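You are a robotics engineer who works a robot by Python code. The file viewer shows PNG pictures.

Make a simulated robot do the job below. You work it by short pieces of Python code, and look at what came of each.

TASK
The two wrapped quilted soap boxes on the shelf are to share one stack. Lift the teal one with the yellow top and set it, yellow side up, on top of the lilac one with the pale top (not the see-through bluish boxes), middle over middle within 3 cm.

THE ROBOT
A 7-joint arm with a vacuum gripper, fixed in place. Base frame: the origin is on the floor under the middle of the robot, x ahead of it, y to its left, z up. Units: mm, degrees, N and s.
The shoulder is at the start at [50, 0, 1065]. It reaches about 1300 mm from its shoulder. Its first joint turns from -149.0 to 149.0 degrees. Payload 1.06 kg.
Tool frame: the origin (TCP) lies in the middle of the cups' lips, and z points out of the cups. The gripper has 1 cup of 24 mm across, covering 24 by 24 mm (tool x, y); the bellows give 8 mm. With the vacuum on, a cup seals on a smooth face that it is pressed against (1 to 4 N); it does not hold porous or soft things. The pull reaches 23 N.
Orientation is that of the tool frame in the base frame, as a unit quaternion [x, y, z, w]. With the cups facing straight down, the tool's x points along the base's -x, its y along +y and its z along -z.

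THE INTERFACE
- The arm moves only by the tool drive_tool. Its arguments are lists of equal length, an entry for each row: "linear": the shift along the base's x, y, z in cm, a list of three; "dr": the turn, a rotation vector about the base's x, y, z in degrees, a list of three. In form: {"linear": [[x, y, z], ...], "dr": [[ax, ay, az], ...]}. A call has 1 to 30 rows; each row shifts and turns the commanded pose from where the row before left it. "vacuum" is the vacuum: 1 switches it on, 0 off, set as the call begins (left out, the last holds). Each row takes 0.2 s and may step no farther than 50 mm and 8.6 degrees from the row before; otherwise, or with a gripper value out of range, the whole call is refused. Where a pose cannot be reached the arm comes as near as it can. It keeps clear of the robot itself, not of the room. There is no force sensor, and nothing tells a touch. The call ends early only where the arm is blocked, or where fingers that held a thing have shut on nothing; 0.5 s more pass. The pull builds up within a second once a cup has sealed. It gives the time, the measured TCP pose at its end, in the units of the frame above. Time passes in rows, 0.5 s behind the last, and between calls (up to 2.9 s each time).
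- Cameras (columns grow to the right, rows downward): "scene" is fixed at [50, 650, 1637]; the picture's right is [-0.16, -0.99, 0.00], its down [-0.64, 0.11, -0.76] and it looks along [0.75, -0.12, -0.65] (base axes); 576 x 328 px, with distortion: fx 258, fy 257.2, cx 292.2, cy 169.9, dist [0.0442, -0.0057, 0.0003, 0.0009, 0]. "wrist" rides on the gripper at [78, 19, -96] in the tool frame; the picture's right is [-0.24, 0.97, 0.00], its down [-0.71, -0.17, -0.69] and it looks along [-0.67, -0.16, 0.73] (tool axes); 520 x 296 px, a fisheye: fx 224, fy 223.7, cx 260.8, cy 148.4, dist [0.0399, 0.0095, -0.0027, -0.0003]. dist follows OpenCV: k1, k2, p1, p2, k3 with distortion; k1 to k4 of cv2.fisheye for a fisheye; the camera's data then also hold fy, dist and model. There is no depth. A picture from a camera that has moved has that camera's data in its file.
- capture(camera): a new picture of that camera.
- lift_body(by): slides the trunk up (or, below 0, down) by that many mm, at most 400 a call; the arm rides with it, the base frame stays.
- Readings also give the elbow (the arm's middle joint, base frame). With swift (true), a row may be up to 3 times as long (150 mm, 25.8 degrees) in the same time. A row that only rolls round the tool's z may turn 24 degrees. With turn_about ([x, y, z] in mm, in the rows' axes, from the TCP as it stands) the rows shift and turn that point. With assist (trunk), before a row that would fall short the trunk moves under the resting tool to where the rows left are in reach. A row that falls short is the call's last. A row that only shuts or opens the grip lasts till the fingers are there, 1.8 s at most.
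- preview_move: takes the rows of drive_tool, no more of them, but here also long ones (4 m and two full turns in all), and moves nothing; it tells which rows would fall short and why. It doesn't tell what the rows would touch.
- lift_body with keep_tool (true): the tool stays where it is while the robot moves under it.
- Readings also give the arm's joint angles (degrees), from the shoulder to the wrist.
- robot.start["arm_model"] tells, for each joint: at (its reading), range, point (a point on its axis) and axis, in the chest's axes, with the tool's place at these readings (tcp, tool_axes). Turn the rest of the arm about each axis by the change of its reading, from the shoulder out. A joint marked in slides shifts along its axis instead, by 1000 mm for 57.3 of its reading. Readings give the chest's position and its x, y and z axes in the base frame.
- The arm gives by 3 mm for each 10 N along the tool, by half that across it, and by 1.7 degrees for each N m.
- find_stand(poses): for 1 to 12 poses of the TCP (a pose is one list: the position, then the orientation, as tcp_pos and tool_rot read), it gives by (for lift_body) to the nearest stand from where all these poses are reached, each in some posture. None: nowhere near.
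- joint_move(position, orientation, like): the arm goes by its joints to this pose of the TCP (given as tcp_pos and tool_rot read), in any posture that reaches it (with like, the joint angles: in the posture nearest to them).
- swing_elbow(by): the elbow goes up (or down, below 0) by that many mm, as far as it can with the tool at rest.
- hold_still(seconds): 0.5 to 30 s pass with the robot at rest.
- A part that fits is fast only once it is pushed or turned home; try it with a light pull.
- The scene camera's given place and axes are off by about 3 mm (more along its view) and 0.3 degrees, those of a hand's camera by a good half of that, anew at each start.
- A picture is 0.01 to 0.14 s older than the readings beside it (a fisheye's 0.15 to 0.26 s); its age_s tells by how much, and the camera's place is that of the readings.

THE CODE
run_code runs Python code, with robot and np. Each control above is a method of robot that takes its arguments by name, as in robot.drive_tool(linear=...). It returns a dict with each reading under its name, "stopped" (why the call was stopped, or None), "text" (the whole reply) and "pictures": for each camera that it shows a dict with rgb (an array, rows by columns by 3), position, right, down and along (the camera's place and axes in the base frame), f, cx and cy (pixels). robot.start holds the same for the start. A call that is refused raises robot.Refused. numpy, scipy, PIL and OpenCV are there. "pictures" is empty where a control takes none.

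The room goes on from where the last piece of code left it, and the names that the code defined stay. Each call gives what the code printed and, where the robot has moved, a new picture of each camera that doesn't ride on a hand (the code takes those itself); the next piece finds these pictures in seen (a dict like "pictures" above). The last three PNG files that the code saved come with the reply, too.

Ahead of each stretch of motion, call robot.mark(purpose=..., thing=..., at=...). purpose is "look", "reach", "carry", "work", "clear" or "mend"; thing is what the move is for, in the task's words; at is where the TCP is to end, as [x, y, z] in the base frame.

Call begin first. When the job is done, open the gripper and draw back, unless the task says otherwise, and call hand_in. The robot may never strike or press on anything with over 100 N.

Request:
begin()

```text
The code runs in /workdir/runs/start0.
time_s: 0.0
tcp_pos: [746.0, 167.0, 1131.8]
tool_rot: [0.0, 1.0, 0.0, -0.001]
joint angles: [-13.4, 110.0, 7.3, 8.8, 0.0, -110.0, 13.4]
elbow: [655.2, 142.0, 1288.5]
trunk travel left (down, up): [-560.0, 150.0]
chest position: [0.0, 0.1, 1064.2]
chest axes: [[1.0, 0.0, 0.0], [0.0, 1.0, -0.0001], [0.0, 0.0001, 1.0]]
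at 0 s; pictures: scene
```

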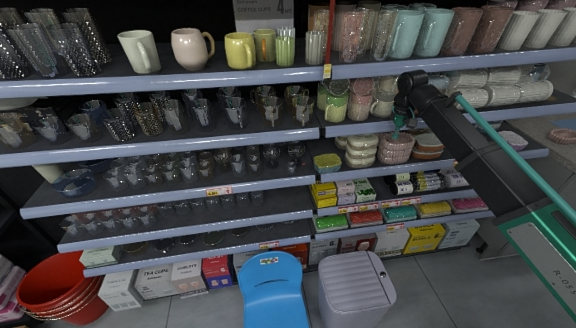

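```python
from PIL import Image
import cv2
print(robot.start.keys())
print(robot.start['text'])
print(robot.start['arm_model'])
s=robot.capture(camera='scene'); w=robot.capture(camera='wrist')
S=s['pictures']['scene']; W=w['pictures']['wrist']
for P in (S,W): print({k:v for k,v in P.items() if k!='rgb'})
def save(P,name,box=None,z=3):
    im=Image.fromarray(P['rgb'] if isinstance(P,dict) else P)
    if box: im=im.crop(box)
    im=im.resize((int(im.width*z),int(im.height*z)),Image.BICUBIC); im.save(name)
save(S,'s.png'); save(W,'w.png'); save(S,'sc.png',(300,120,520,260),7)
```

```text
dict_keys(['stopped', 'text', 'time_s', 'tcp_pos', 'tool_rot', 'joint angles', 'elbow', 'trunk travel left (down, up)', 'chest position', 'chest axes', 'pictures', 'arm_model'])
time_s: 0.0
tcp_pos: [746.0, 167.0, 1131.8]
tool_rot: [0.0, 1.0, 0.0, -0.001]
joint angles: [-13.4, 110.0, 7.3, 8.8, 0.0, -110.0, 13.4]
elbow: [655.2, 142.0, 1288.5]
trunk travel left (down, up): [-560.0, 150.0]
chest position: [0.0, 0.1, 1064.2]
chest axes: [[1.0, 0.0, 0.0], [0.0, 1.0, -0.0001], [0.0, 0.0001, 1.0]]
{'at': [-13.42, 109.97, 7.33, 8.82, 0.0, -109.97, 13.42], 'range': [[-147.0, 147.0], [38.0, 138.0], [0.0, 18.0], [0.0, 18.0], [-164.0, 164.0], [-115.0, 115.0], [-172.0, 172.0]], 'point': [[50.0, -0.1, -129.9], [50.0, -0.1, 0.1], [496.1, 106.4, 166.7], [655.1, 144.3, 226.1], [655.1, 144.3, 226.1], [746.5, 166.1, 260.2], [746.5, 166.1, 195.2]], 'axis': [[0.0, 0.0001, -1.0], [0.2321, -0.9727, -0.0001], [0.9142, 0.2181, 0.3415], [0.9142, 0.2181, 0.3415], [0.9142, 0.2181, 0.3415], [0.2321, -0.9727, -0.0001], [0.0, 0.0001, -1.0]], 'slides': [False, False, True, True, False, False, False], 'tcp': [746.5, 166.1, 67.2], 'tool_axes': [[-1.0, 0.0, 0.0], [0.0, 1.0, 0.0001], [0.0, 0.0001, -1.0]]}
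{'position': array([  50.,  650., 1637.]), 'right': array([-0.1648, -0.9863,  0.    ]), 'down': array([-0.6428,  0.1074, -0.7585]), 'along': array([ 0.7481, -0.125 , -0.6517]), 'f': 258.0, 'cx': 292.2, 'cy': 169.9, 'fy': 257.2, 'dist': array([ 0.0442, -0.0057,  0.0003,  0.0009,  0.    ]), 'model': 'radial', 'age_s': 0.041}
{'position': array([ 668.7,  186.2, 1228. ]), 'right': array([ 2.348e-01,  9.721e-01, -2.000e-04]), 'down': array([ 0.7075, -0.1708,  0.6857]), 'along': array([ 0.6666, -0.161 , -0.7278]), 'f': 224.0, 'cx': 260.8, 'cy': 148.4, 'fy': 223.7, 'dist': array([ 0.0399,  0.0095, -0.0027, -0.0003]), 'model': 'fisheye', 'age_s': 0.195}
at 0 s; pictures: s.png, w.png, sc.png
```

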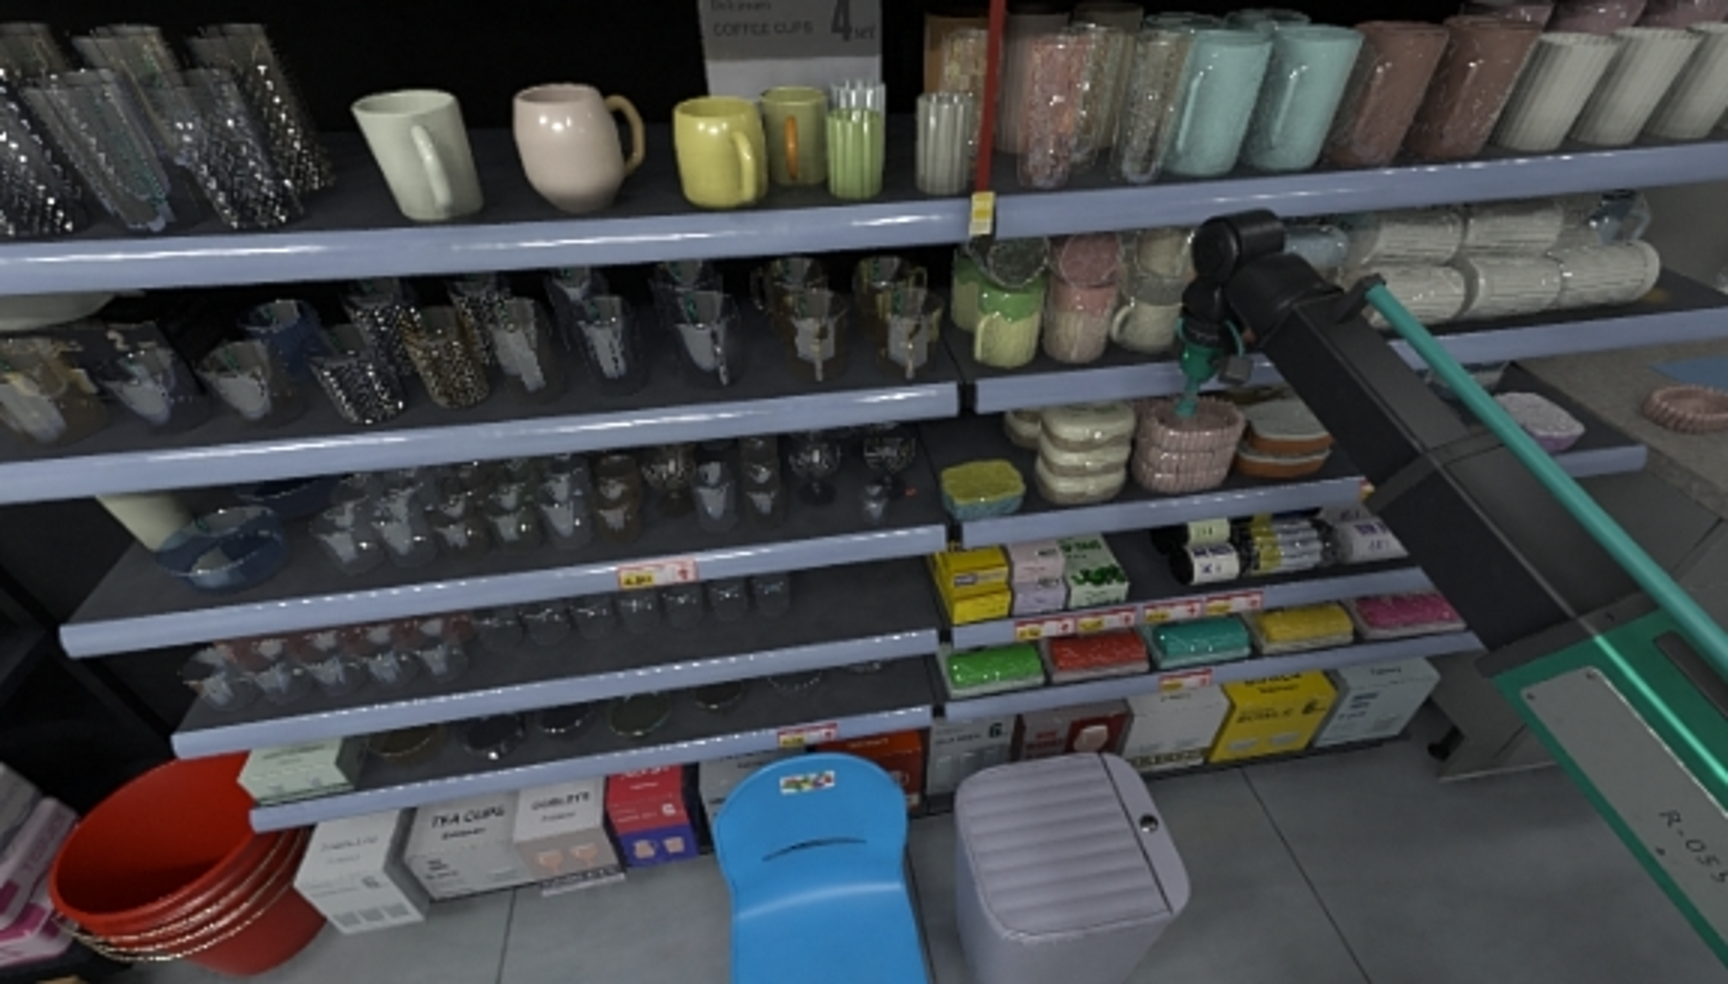

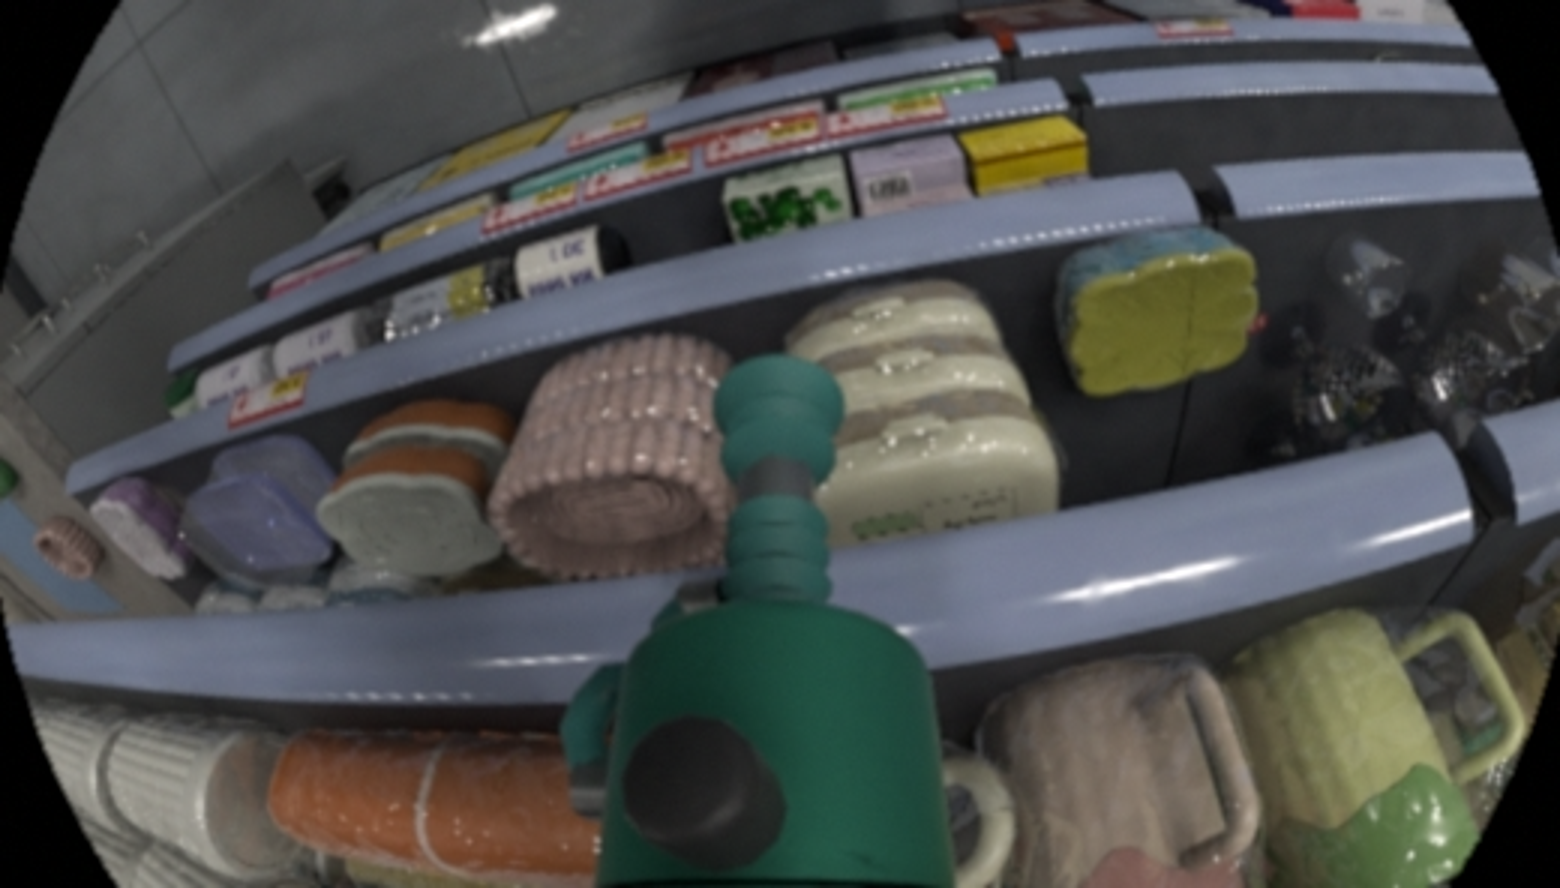

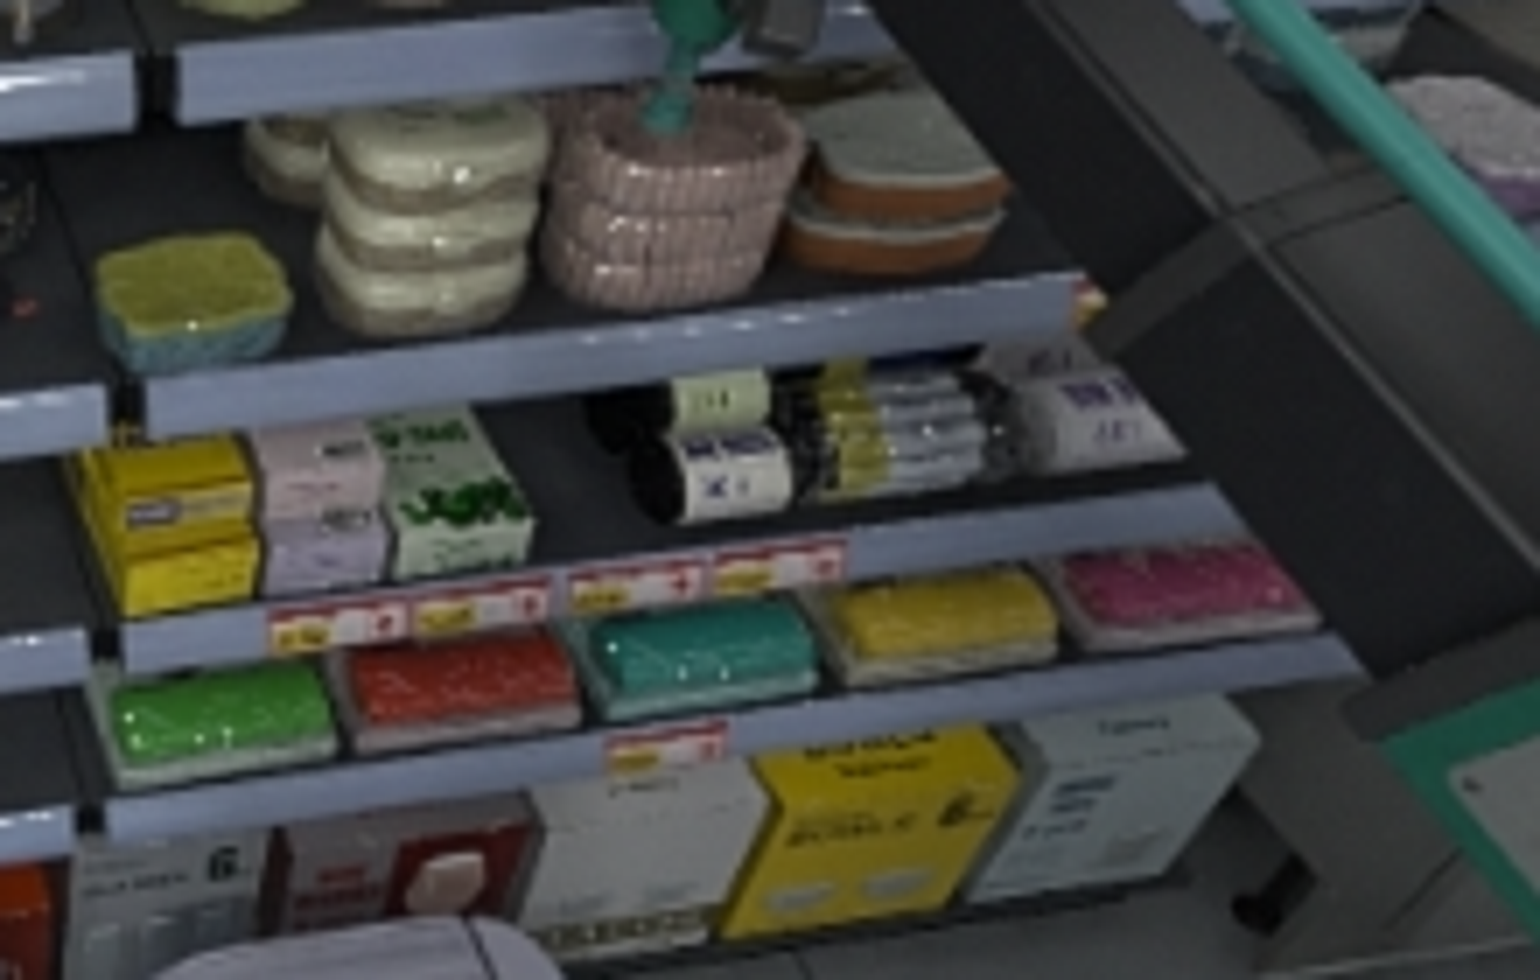

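```python
def Kof(P): return np.array([[P['f'],0,P['cx']],[0,P['fy'],P['cy']],[0,0,1.]])
def Rof(P): return np.array([P['right'],P['down'],P['along']])
def ray(P,uv):
    p=np.array(uv,float).reshape(-1,1,2)
    if P['model']=='fisheye': n=cv2.fisheye.undistortPoints(p,Kof(P),np.array(P['dist']))
    else: n=cv2.undistortPoints(p,Kof(P),np.array(P['dist']))
    n=n.reshape(-1,2); d=np.c_[n,np.ones(len(n))]@Rof(P)
    d/=np.linalg.norm(d,axis=1)[:,None]
    return d[0] if np.ndim(uv)==1 else d
def proj(P,X):
    X=np.array(X,float); c=(X.reshape(-1,3)-P['position'])@Rof(P).T
    if P['model']=='fisheye':
        r=np.hypot(c[:,0],c[:,1]); th=np.arctan2(r,c[:,2]); k=P['dist']
        td=th*(1+k[0]*th**2+k[1]*th**4+k[2]*th**6+k[3]*th**8)
        u=np.c_[P['f']*td*c[:,0]/np.maximum(r,1e-9)+P['cx'],P['fy']*td*c[:,1]/np.maximum(r,1e-9)+P['cy']]
    else: u=cv2.projectPoints(c.reshape(-1,1,3),np.zeros(3),np.zeros(3),Kof(P),np.array(P['dist']))[0].reshape(-1,2)
    return u[0] if X.ndim==1 else u
def tri(*obs):
    A=np.zeros((3,3));b=np.zeros(3)
    for P,uv in obs:
        d=ray(P,uv);M=np.eye(3)-np.outer(d,d);A+=M;b+=M@P['position']
    X=np.linalg.solve(A,b)
    return X.round(1),[np.round(proj(P,X)-uv,1) for P,uv in obs]
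def onz(P,uv,z):
    d=ray(P,uv); t=(z-P['position'][2])/d[...,2]
    return P['position']+d*np.array(t)[...,None]
def onx(P,uv,x):
    d=ray(P,uv); t=(x-P['position'][0])/d[...,0]
    return P['position']+d*np.array(t)[...,None]
def cap(c,n=4):
    ps=[robot.capture(camera=c)['pictures'][c] for i in range(n)]
    P=dict(ps[-1]); P['rgb']=np.mean([p['rgb'] for p in ps],0).round().astype(np.uint8); return P
from PIL import ImageDraw
def gsave(P,name,box,z=8,step=10,pts=None,gamma=0.8,lines=None):
    a=(255*(P['rgb']/255.)**gamma).astype(np.uint8)
    im=Image.fromarray(a).crop(box); im=im.resize((int(im.width*z),int(im.height*z)),Image.BICUBIC)
    d=ImageDraw.Draw(im,'RGBA')
    f=lambda u,v:((u-box[0]+.5)*z,(v-box[1]+.5)*z)
    for u in range((box[0]//step+1)*step,box[2],step):
        d.text((f(u,0)[0]-8,0),str(u),fill=(255,255,0,255))
        for v in range((box[1]//step+1)*step,box[3],step):
            x,y=f(u,v); d.ellipse([x-1,y-1,x+1,y+1],fill=(255,255,0,200))
    for v in range((box[1]//step+1)*step,box[3],step): d.text((0,f(0,v)[1]-5),str(v),fill=(255,255,0,255))
    if pts is not None:
        for u,v in np.array(pts).reshape(-1,2):
            x,y=f(u,v); d.ellipse([x-2,y-2,x+2,y+2],fill=(255,0,0,255))
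    if lines is not None:
        for L in lines: d.line([f(u,v) for u,v in L],fill=(255,0,0,200),width=1)
    im.save(name)
S0=cap('scene');W0=cap('wrist')
print(tri((S0,(327.5,160)),(W0,(387,107))))
print(tri((S0,(512,138)),(W0,(44,178))))
gsave(S0,'a.png',(295,110,385,195),12); gsave(W0,'b.png',(335,40,520,200),7); gsave(S0,'c.png',(470,90,576,175),12)
```

```text
(array([896.7, 351.6, 933.1]), [array([0.1, 0.2]), array([0.4, 0.6])])
(array([ 892.8, -516.4,  949.9]), [array([-0.2,  0.4]), array([-0.2,  0.6])])
at 0 s; pictures: a.png, b.png, c.png
```

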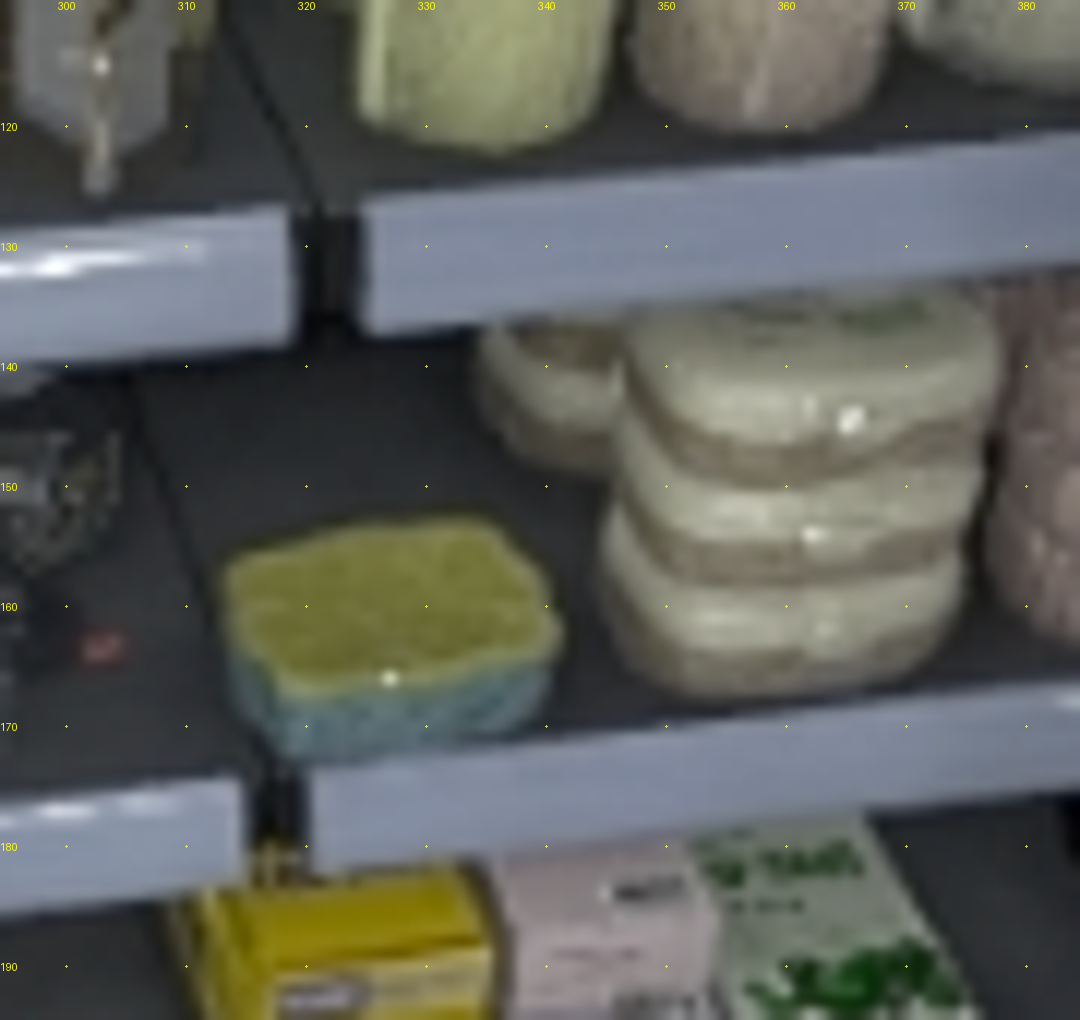

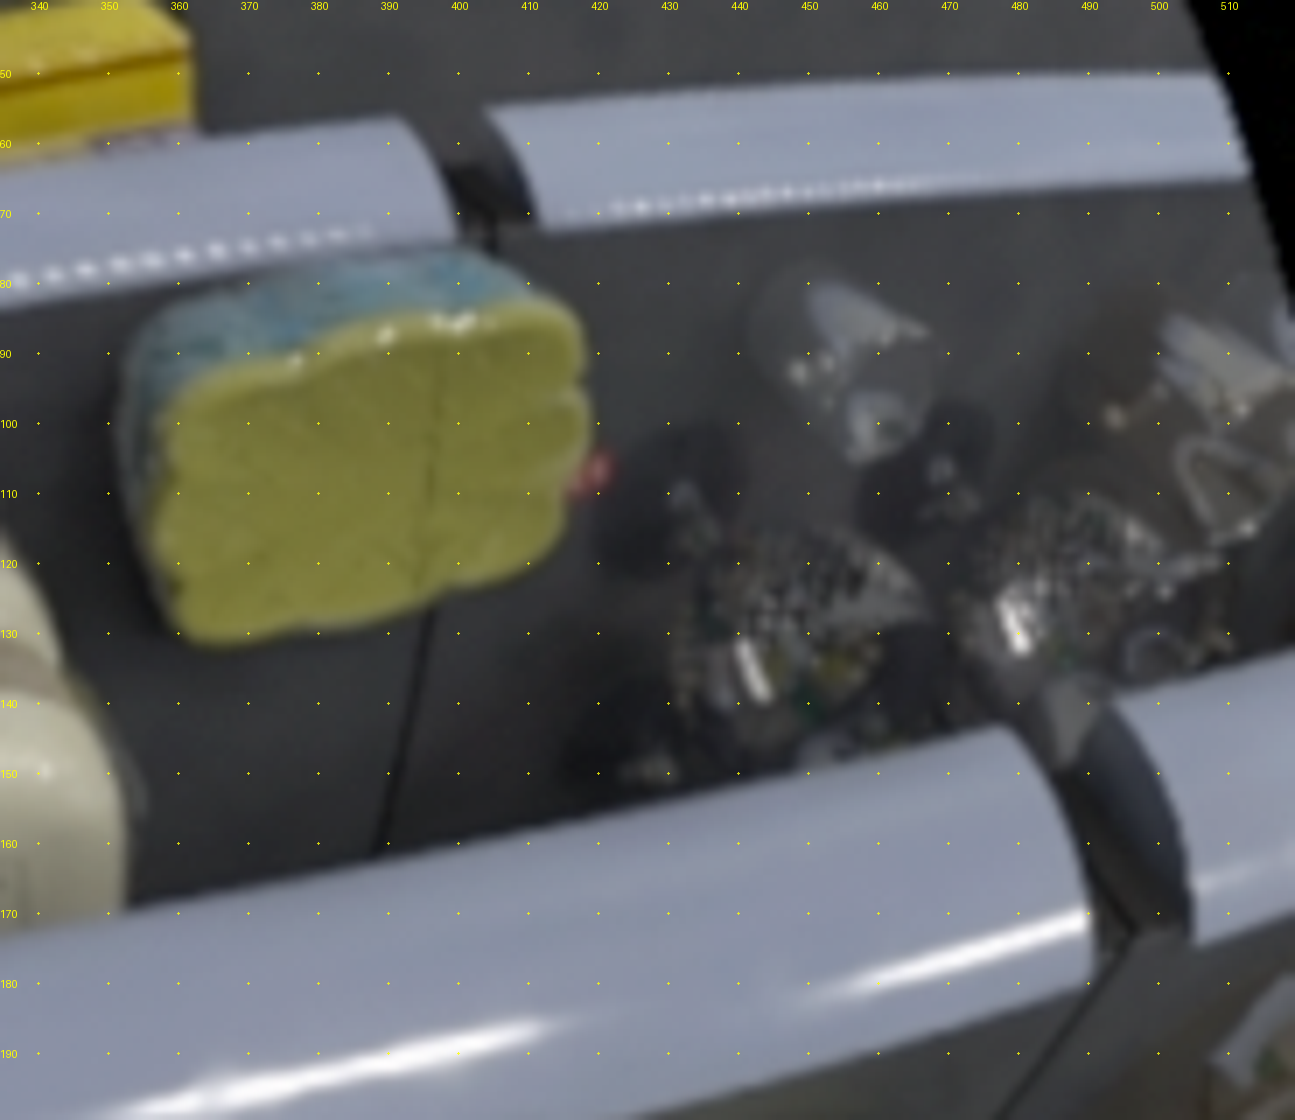

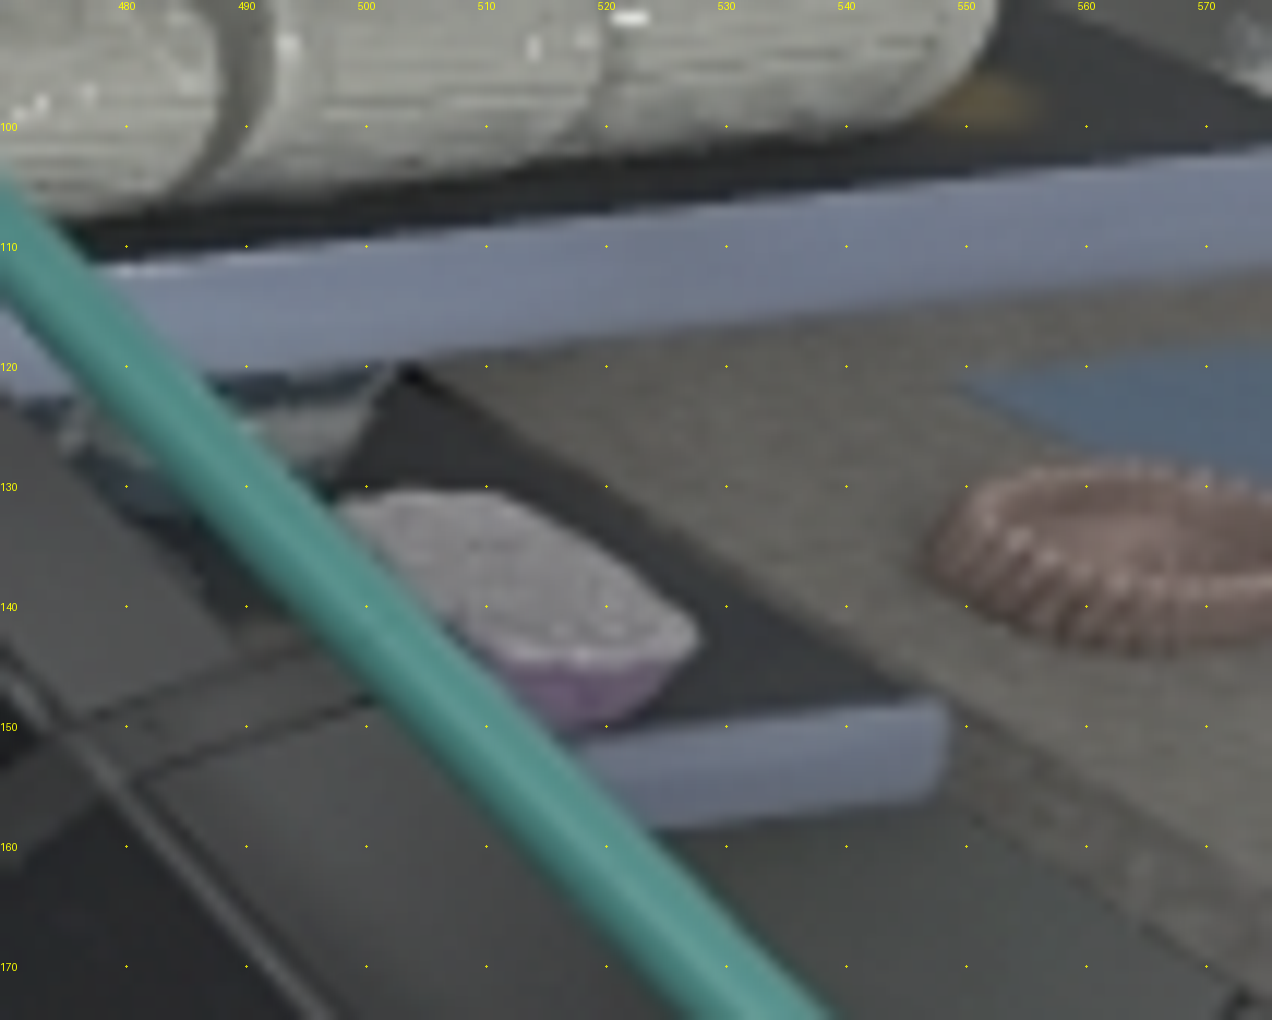

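```python
print('upper rail top right-bay left end',tri((S0,(324.5,126.2)),(W0,(491,180))))
print('upper rail bottom',tri((S0,(325,137.5)),(W0,(478.5,143))))
print('upper rail top left-bay',tri((S0,(318.7,126.5)),(W0,(505,174.5))))
print('upper rail bottom left bay',tri((S0,(319.3,138)),(W0,(493,139))))
print('lower rail top',tri((S0,(320,173.8)),(W0,(400,73.5))))
print('lower rail bottom',tri((S0,(320.6,182.3)),(W0,(391.5,56))))
print('lower rail top L',tri((S0,(314.7,174.2)),(W0,(411.5,72.7))))
print('lower rail bottom L',tri((S0,(315,183)),(W0,(403.5,54.7))))
print('red spot',tri((S0,(303,163.3)),(W0,(418.5,107))))
gsave(W0,'b.png',(0,110,180,260),8)
gsave(S0,'a.png',(370,55,480,165),10)
gsave(W0,'c.png',(160,100,360,296),5)
```

```text
upper rail top right-bay left end (array([ 857.6,  392.9, 1132.8]), [array([ 0. , -0.2]), array([-0.1, -0.6])])
upper rail bottom (array([ 839.3,  392.5, 1094.1]), [array([-0. , -0.1]), array([-0.1, -0.3])])
upper rail top left-bay (array([ 855.9,  415.6, 1133.9]), [array([-0.,  0.]), array([0. , 0.1])])
upper rail bottom left bay (array([ 836.9,  415.3, 1095.7]), [array([-0. , -0.1]), array([-0.1, -0.2])])
lower rail top (array([857. , 392.6, 893.7]), [array([0.1, 0.1]), array([0.2, 0.3])])
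lower rail bottom (array([837.7, 391.9, 859.8]), [array([0.2, 0.2]), array([0.5, 0.6])])
lower rail top L (array([857.3, 416.3, 894.8]), [array([0. , 0.1]), array([0.1, 0.2])])
lower rail bottom L (array([837.1, 417.3, 860.4]), [array([0.1, 0.2]), array([0.4, 0.5])])
red spot (array([941.2, 450.7, 891.7]), [array([0.1, 0.3]), array([0.3, 0.6])])
at 0 s; pictures: b.png, a.png, c.png
```

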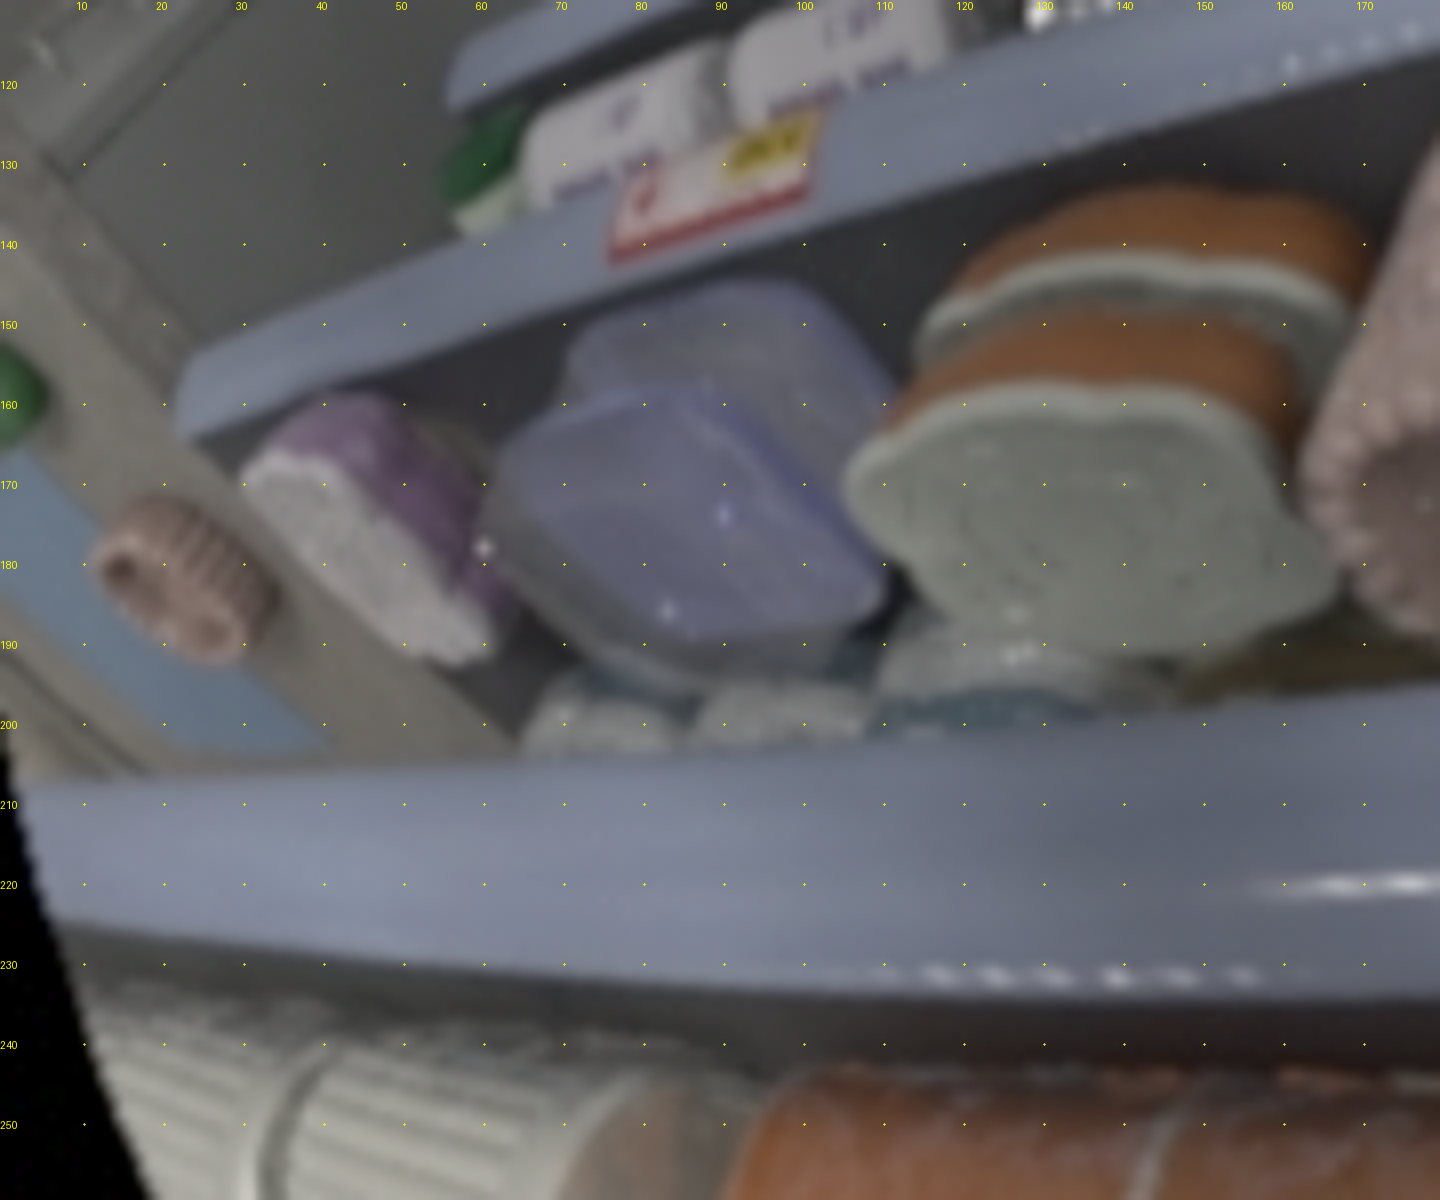

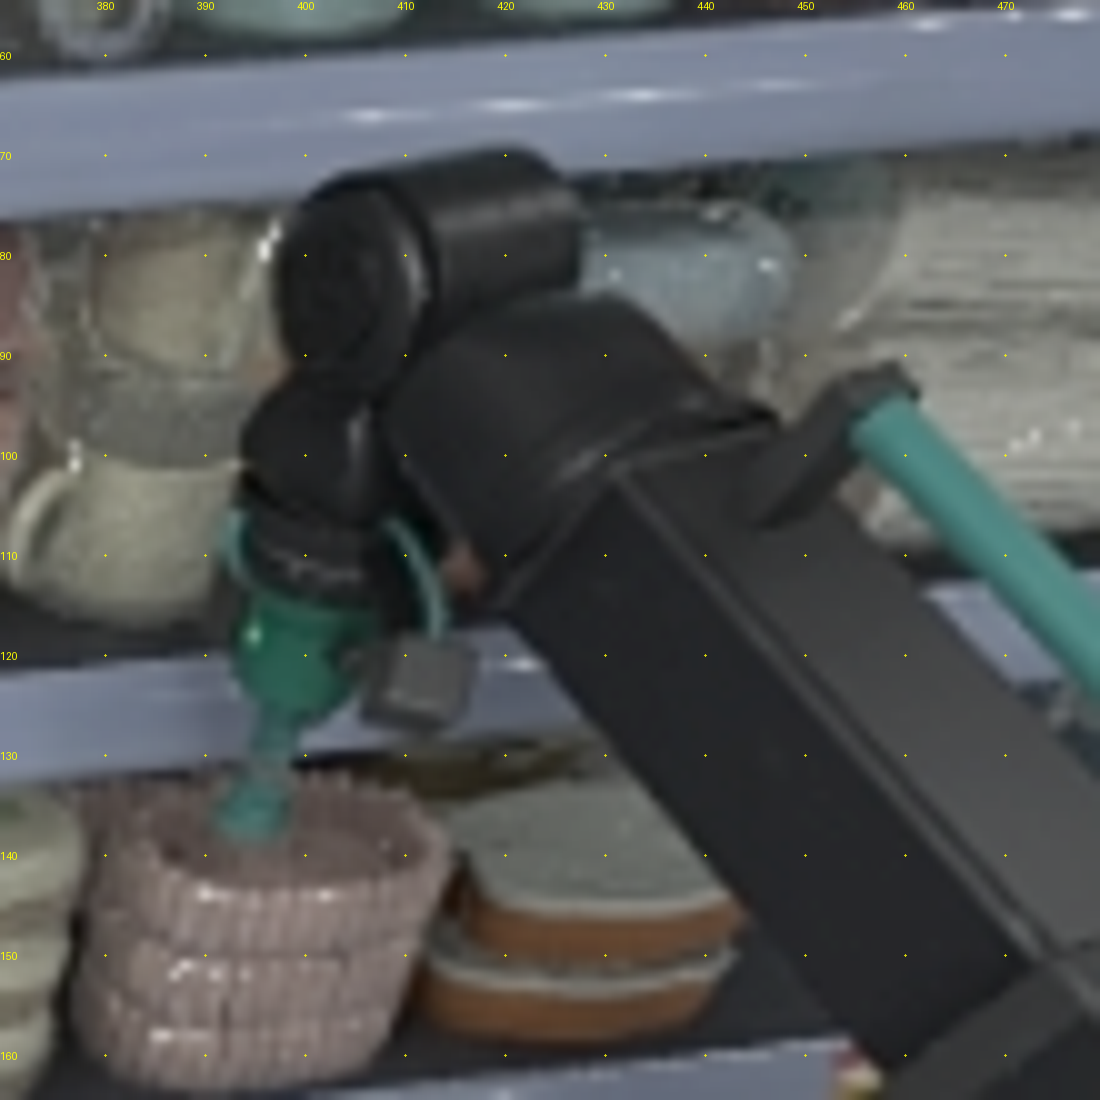

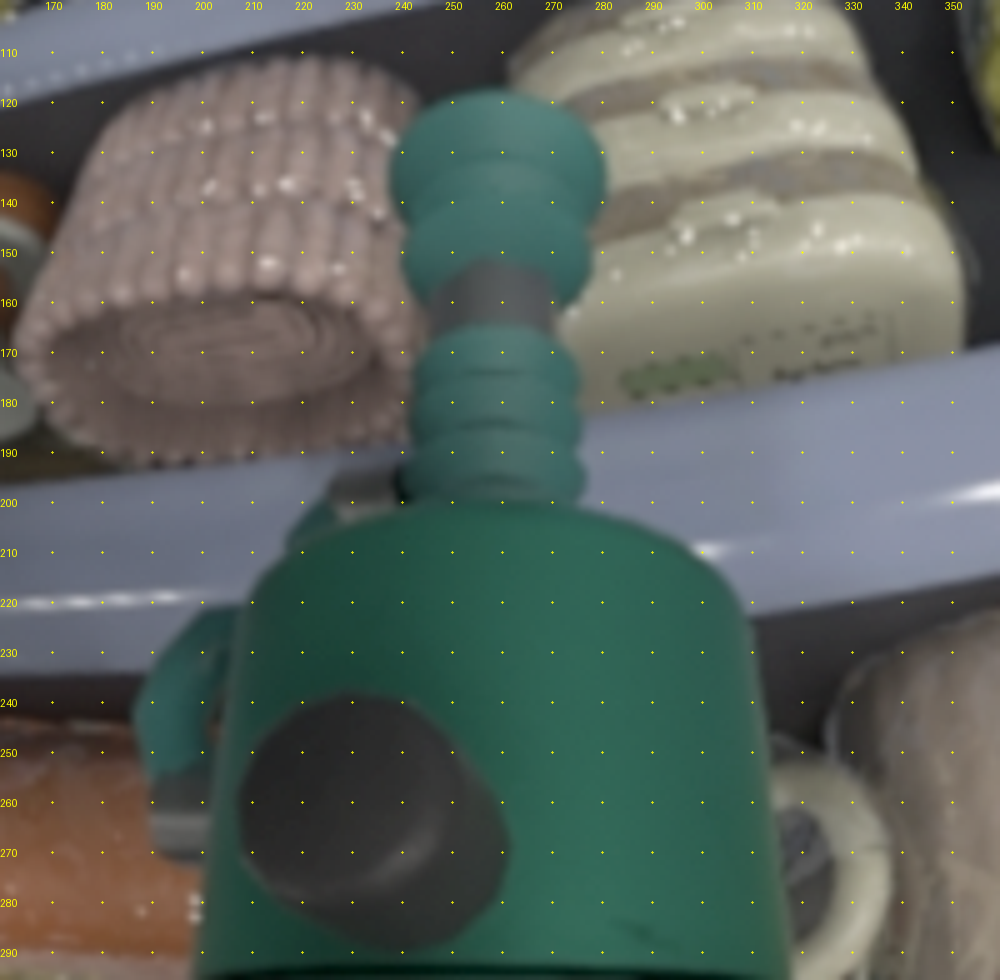

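```python
def ortho(P,z,xr,yr,s=5,gamma=0.75):
    xs=np.arange(xr[1],xr[0],-1/s); ys=np.arange(yr[1],yr[0],-1/s)
    X,Y=np.meshgrid(xs,ys,indexing='ij')
    uv=proj(P,np.c_[X.ravel(),Y.ravel(),np.full(X.size,z)]).astype(np.float32).reshape(X.shape+(2,))
    a=cv2.remap(P['rgb'],uv[...,0],uv[...,1],cv2.INTER_CUBIC)
    im=Image.fromarray((255*(a/255.)**gamma).astype(np.uint8)); d=ImageDraw.Draw(im,'RGBA')
    for x in range(int(np.ceil(xr[0]/20))*20,xr[1],20):
        d.line([(0,(xr[1]-x)*s),(im.width,(xr[1]-x)*s)],fill=(255,255,255,50)); d.text((0,(xr[1]-x)*s),str(x),fill='yellow')
    for y in range(int(np.ceil(yr[0]/20))*20,yr[1],20):
        d.line([((yr[1]-y)*s,0),((yr[1]-y)*s,im.height)],fill=(255,255,255,50)); d.text(((yr[1]-y)*s,0),str(y),fill='yellow')
    return im
def hcat(ims,name):
    o=Image.new('RGB',(sum(i.width for i in ims),max(i.height for i in ims)));x=0
    for i in ims:o.paste(i,(x,0));x+=i.width
    o.save(name)
hcat([ortho(P,933,(820,970),(275,430)) for P in (S0,W0)],'a.png')
hcat([ortho(P,934,(820,1020),(-640,-440),4) for P in (S0,W0)],'b.png')
def ycontour(P,box,z=8):
    a=cv2.resize(P['rgb'][box[1]:box[3],box[0]:box[2]].astype(np.float32),None,fx=z,fy=z,interpolation=cv2.INTER_CUBIC)
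    v=(a[...,0]+a[...,1])/2-a[...,2]
    m=(v>0.5*np.percentile(v,90)).astype(np.uint8)
    c=max(cv2.findContours(m,cv2.RETR_EXTERNAL,cv2.CHAIN_APPROX_NONE)[0],key=cv2.contourArea)[:,0]
    return (c+.5)/z-.5+box[:2]
cs=ycontour(S0,(308,148,345,175)); cw=ycontour(W0,(350,75,425,138))
for z in (927,930,933,936,939):
    print(z,[np.round(np.hstack(cv2.minAreaRect(onz(P,c,z)[:,:2].astype(np.float32))),1) for P,c in((S0,cs),(W0,cw))])
print('rail right end top',tri((S0,(548,147.5)),(W0,(23,164.5))))
print(onz(W0,[(10,207.5),(60,204.5),(120,201),(176,194.5),(352,169.5),(420,155.5),(478,143)],1095).round(1))
print(onx(S0,[(325,137.5),(380,131.7),(470,122.5),(510,118.7),(570,112)],838).round(1))
```

```text
927 [array([906.8, 351.5,  91.7, 117.8,   6.4]), array([902.7, 358. , 123.2,  91.8,  89.9])]
930 [array([903.2, 352.7,  91.3, 117.3,   6.4]), array([900.4, 356.3, 122. ,  90.9,  89.9])]
933 [array([899.6, 354. ,  90.9, 116.8,   6.4]), array([898. , 354.6, 120.8,  90. ,  89.9])]
936 [array([895.9, 355.2,  90.5, 116.4,   6.4]), array([895.7, 352.9, 119.5,  89.1,  89.9])]
939 [array([892.3, 356.5,  90.1, 115.9,   6.4]), array([893.4, 351.2, 118.3,  88.2,  89.9])]
rail right end top (array([ 854.2, -692.5,  901.1]), [array([-0.2,  0.5]), array([-0.2,  0.7])])
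[[ 837.4 -453.8 1095. ]
 [ 835.6 -187.5 1095. ]
 [ 837.7  -37.7 1095. ]
 [ 835.9   51.1 1095. ]
 [ 837.6  234.4 1095. ]
 [ 837.1  308.3 1095. ]
 [ 838.6  390.7 1095. ]]
[[ 838.   392.9 1094.5]
 [ 838.   175.3 1096.8]
 [ 838.  -197.1 1098.4]
 [ 838.  -369.  1097.5]
 [ 838.  -629.9 1100.9]]
at 0 s; pictures: a.png, b.png
```

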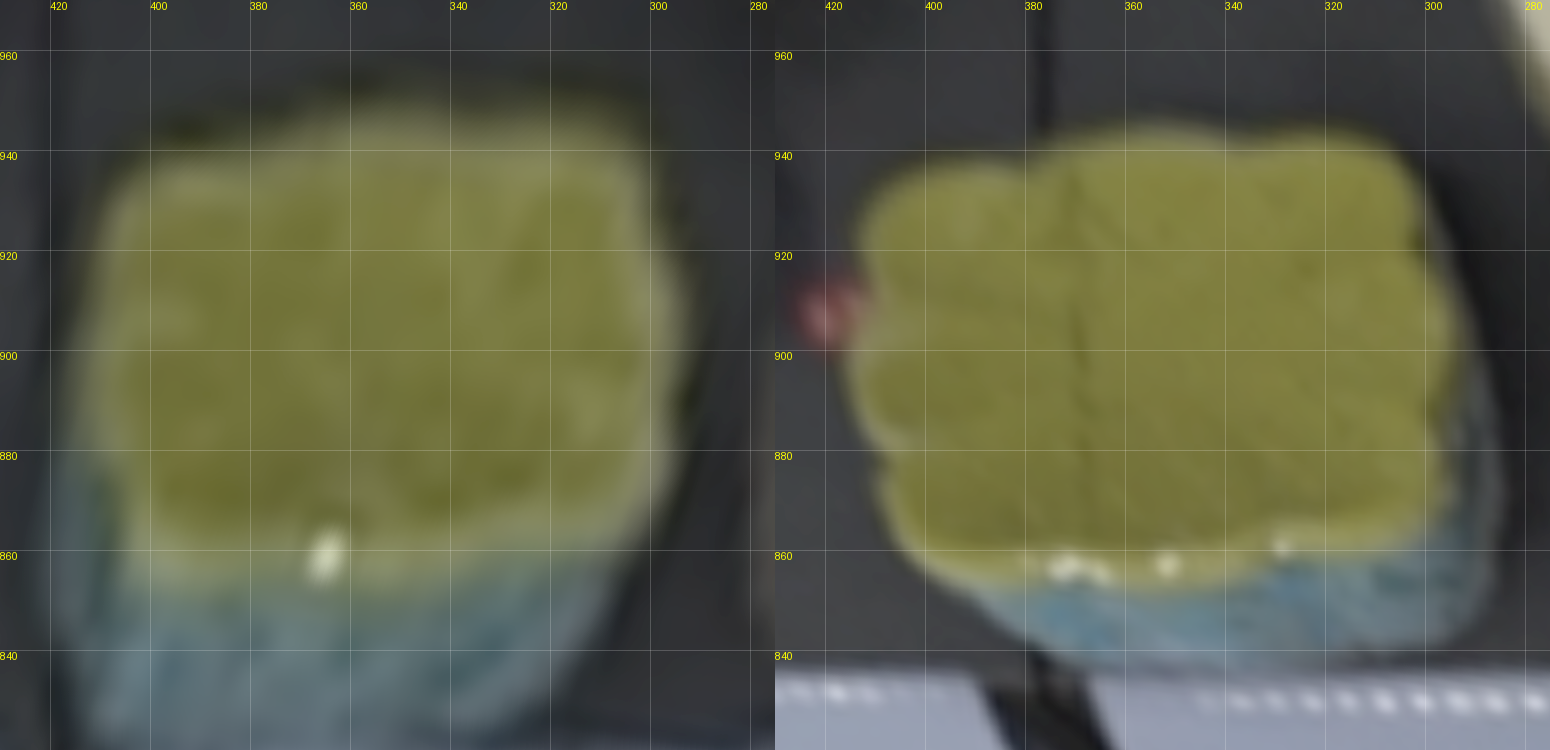

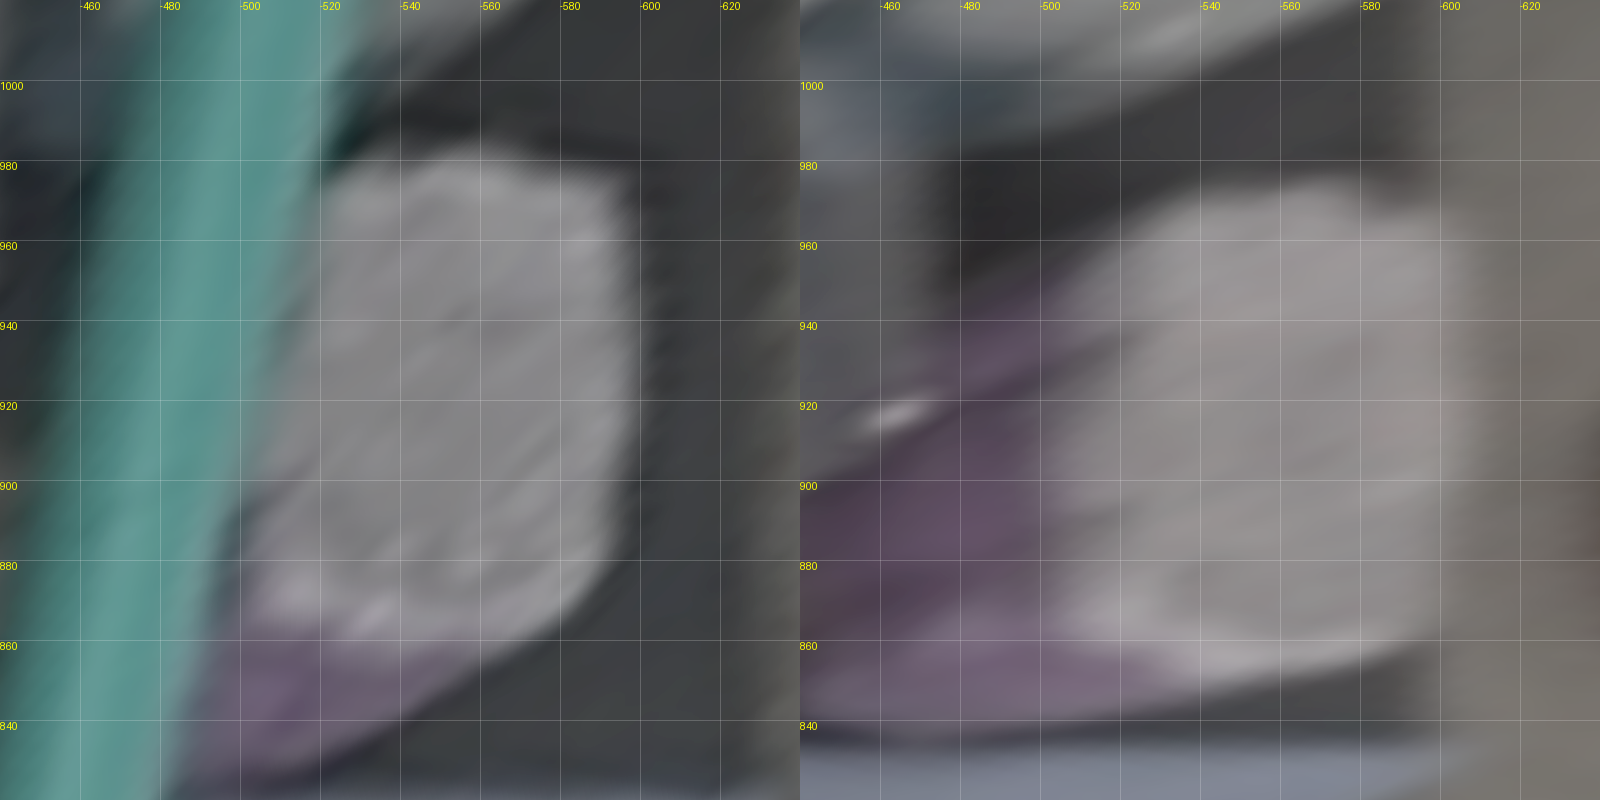

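```python
from scipy.spatial.transform import Rotation as Rot
def basis(a):
    a=np.array(a,float);a/=np.linalg.norm(a);u=np.cross(a,[.3,.5,.8]);u/=np.linalg.norm(u);return a,u,np.cross(a,u)
def ring(c,a,r,n=48):
    a,u,v=basis(a);t=np.linspace(0,2*np.pi,n+1)[:,None];return np.array(c)+r*(np.cos(t)*u+np.sin(t)*v)
def hand(p,R,zs=1064.3,dense=False):
    p=np.array(p,float);z=R.apply([0,0,1]);wc=p-193*z
    arm=wc-np.array([50,0,zs]);arm/=np.linalg.norm(arm)
    a6=np.cross(arm,z);a6/=np.linalg.norm(a6)
    parts={'cup':(p,p-18*z,12),'stem':(p-18*z,p-52*z,8),'green':(p-52*z,p-98*z,21),'flange':(p-98*z,p-170*z,24.5),'wrist':(wc-29*a6,wc+29*a6,29),'roll':(wc-97*arm,wc-35*arm,42)}
    return {k:[ring(a+(b-a)*t,b-a,r) for t in np.linspace(0,1,25 if dense else 2)] for k,(a,b,r) in parts.items()}
r0=robot.start
R0=Rot.from_quat(r0['tool_rot'])
H=hand(r0['tcp_pos'],R0)
gsave(S0,'a.png',(380,60,460,145),13,gamma=0.55,lines=[proj(S0,r) for k in H for r in H[k]])
gsave(S0,'b.png',(380,60,460,145),13,gamma=0.5,step=500)
# rail profile from its end face (y=415.5)
pr=np.array([(493,139),(497,144),(500.5,151),(503,158),(504.5,166),(505,174.5)])
d=ray(W0,pr);print((W0['position']+d*((415.5-W0['position'][1])/d[:,1])[:,None]).round(1))
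pr=np.array([(478.5,143),(483,148),(486.5,155),(489,163),(490.7,171),(491,180)])
d=ray(W0,pr);print((W0['position']+d*((392.5-W0['position'][1])/d[:,1])[:,None]).round(1))
```

```text
[[ 837.1  415.5 1095.8]
 [ 837.5  415.5 1103.8]
 [ 840.1  415.5 1112.5]
 [ 843.6  415.5 1120. ]
 [ 848.9  415.5 1127.1]
 [ 855.7  415.5 1133.8]]
[[ 839.5  392.5 1094.5]
 [ 839.   392.5 1103.1]
 [ 841.3  392.5 1111.6]
 [ 845.5  392.5 1119.6]
 [ 850.4  392.5 1126.8]
 [ 857.7  392.5 1133.5]]
at 0 s; pictures: a.png, b.png
```

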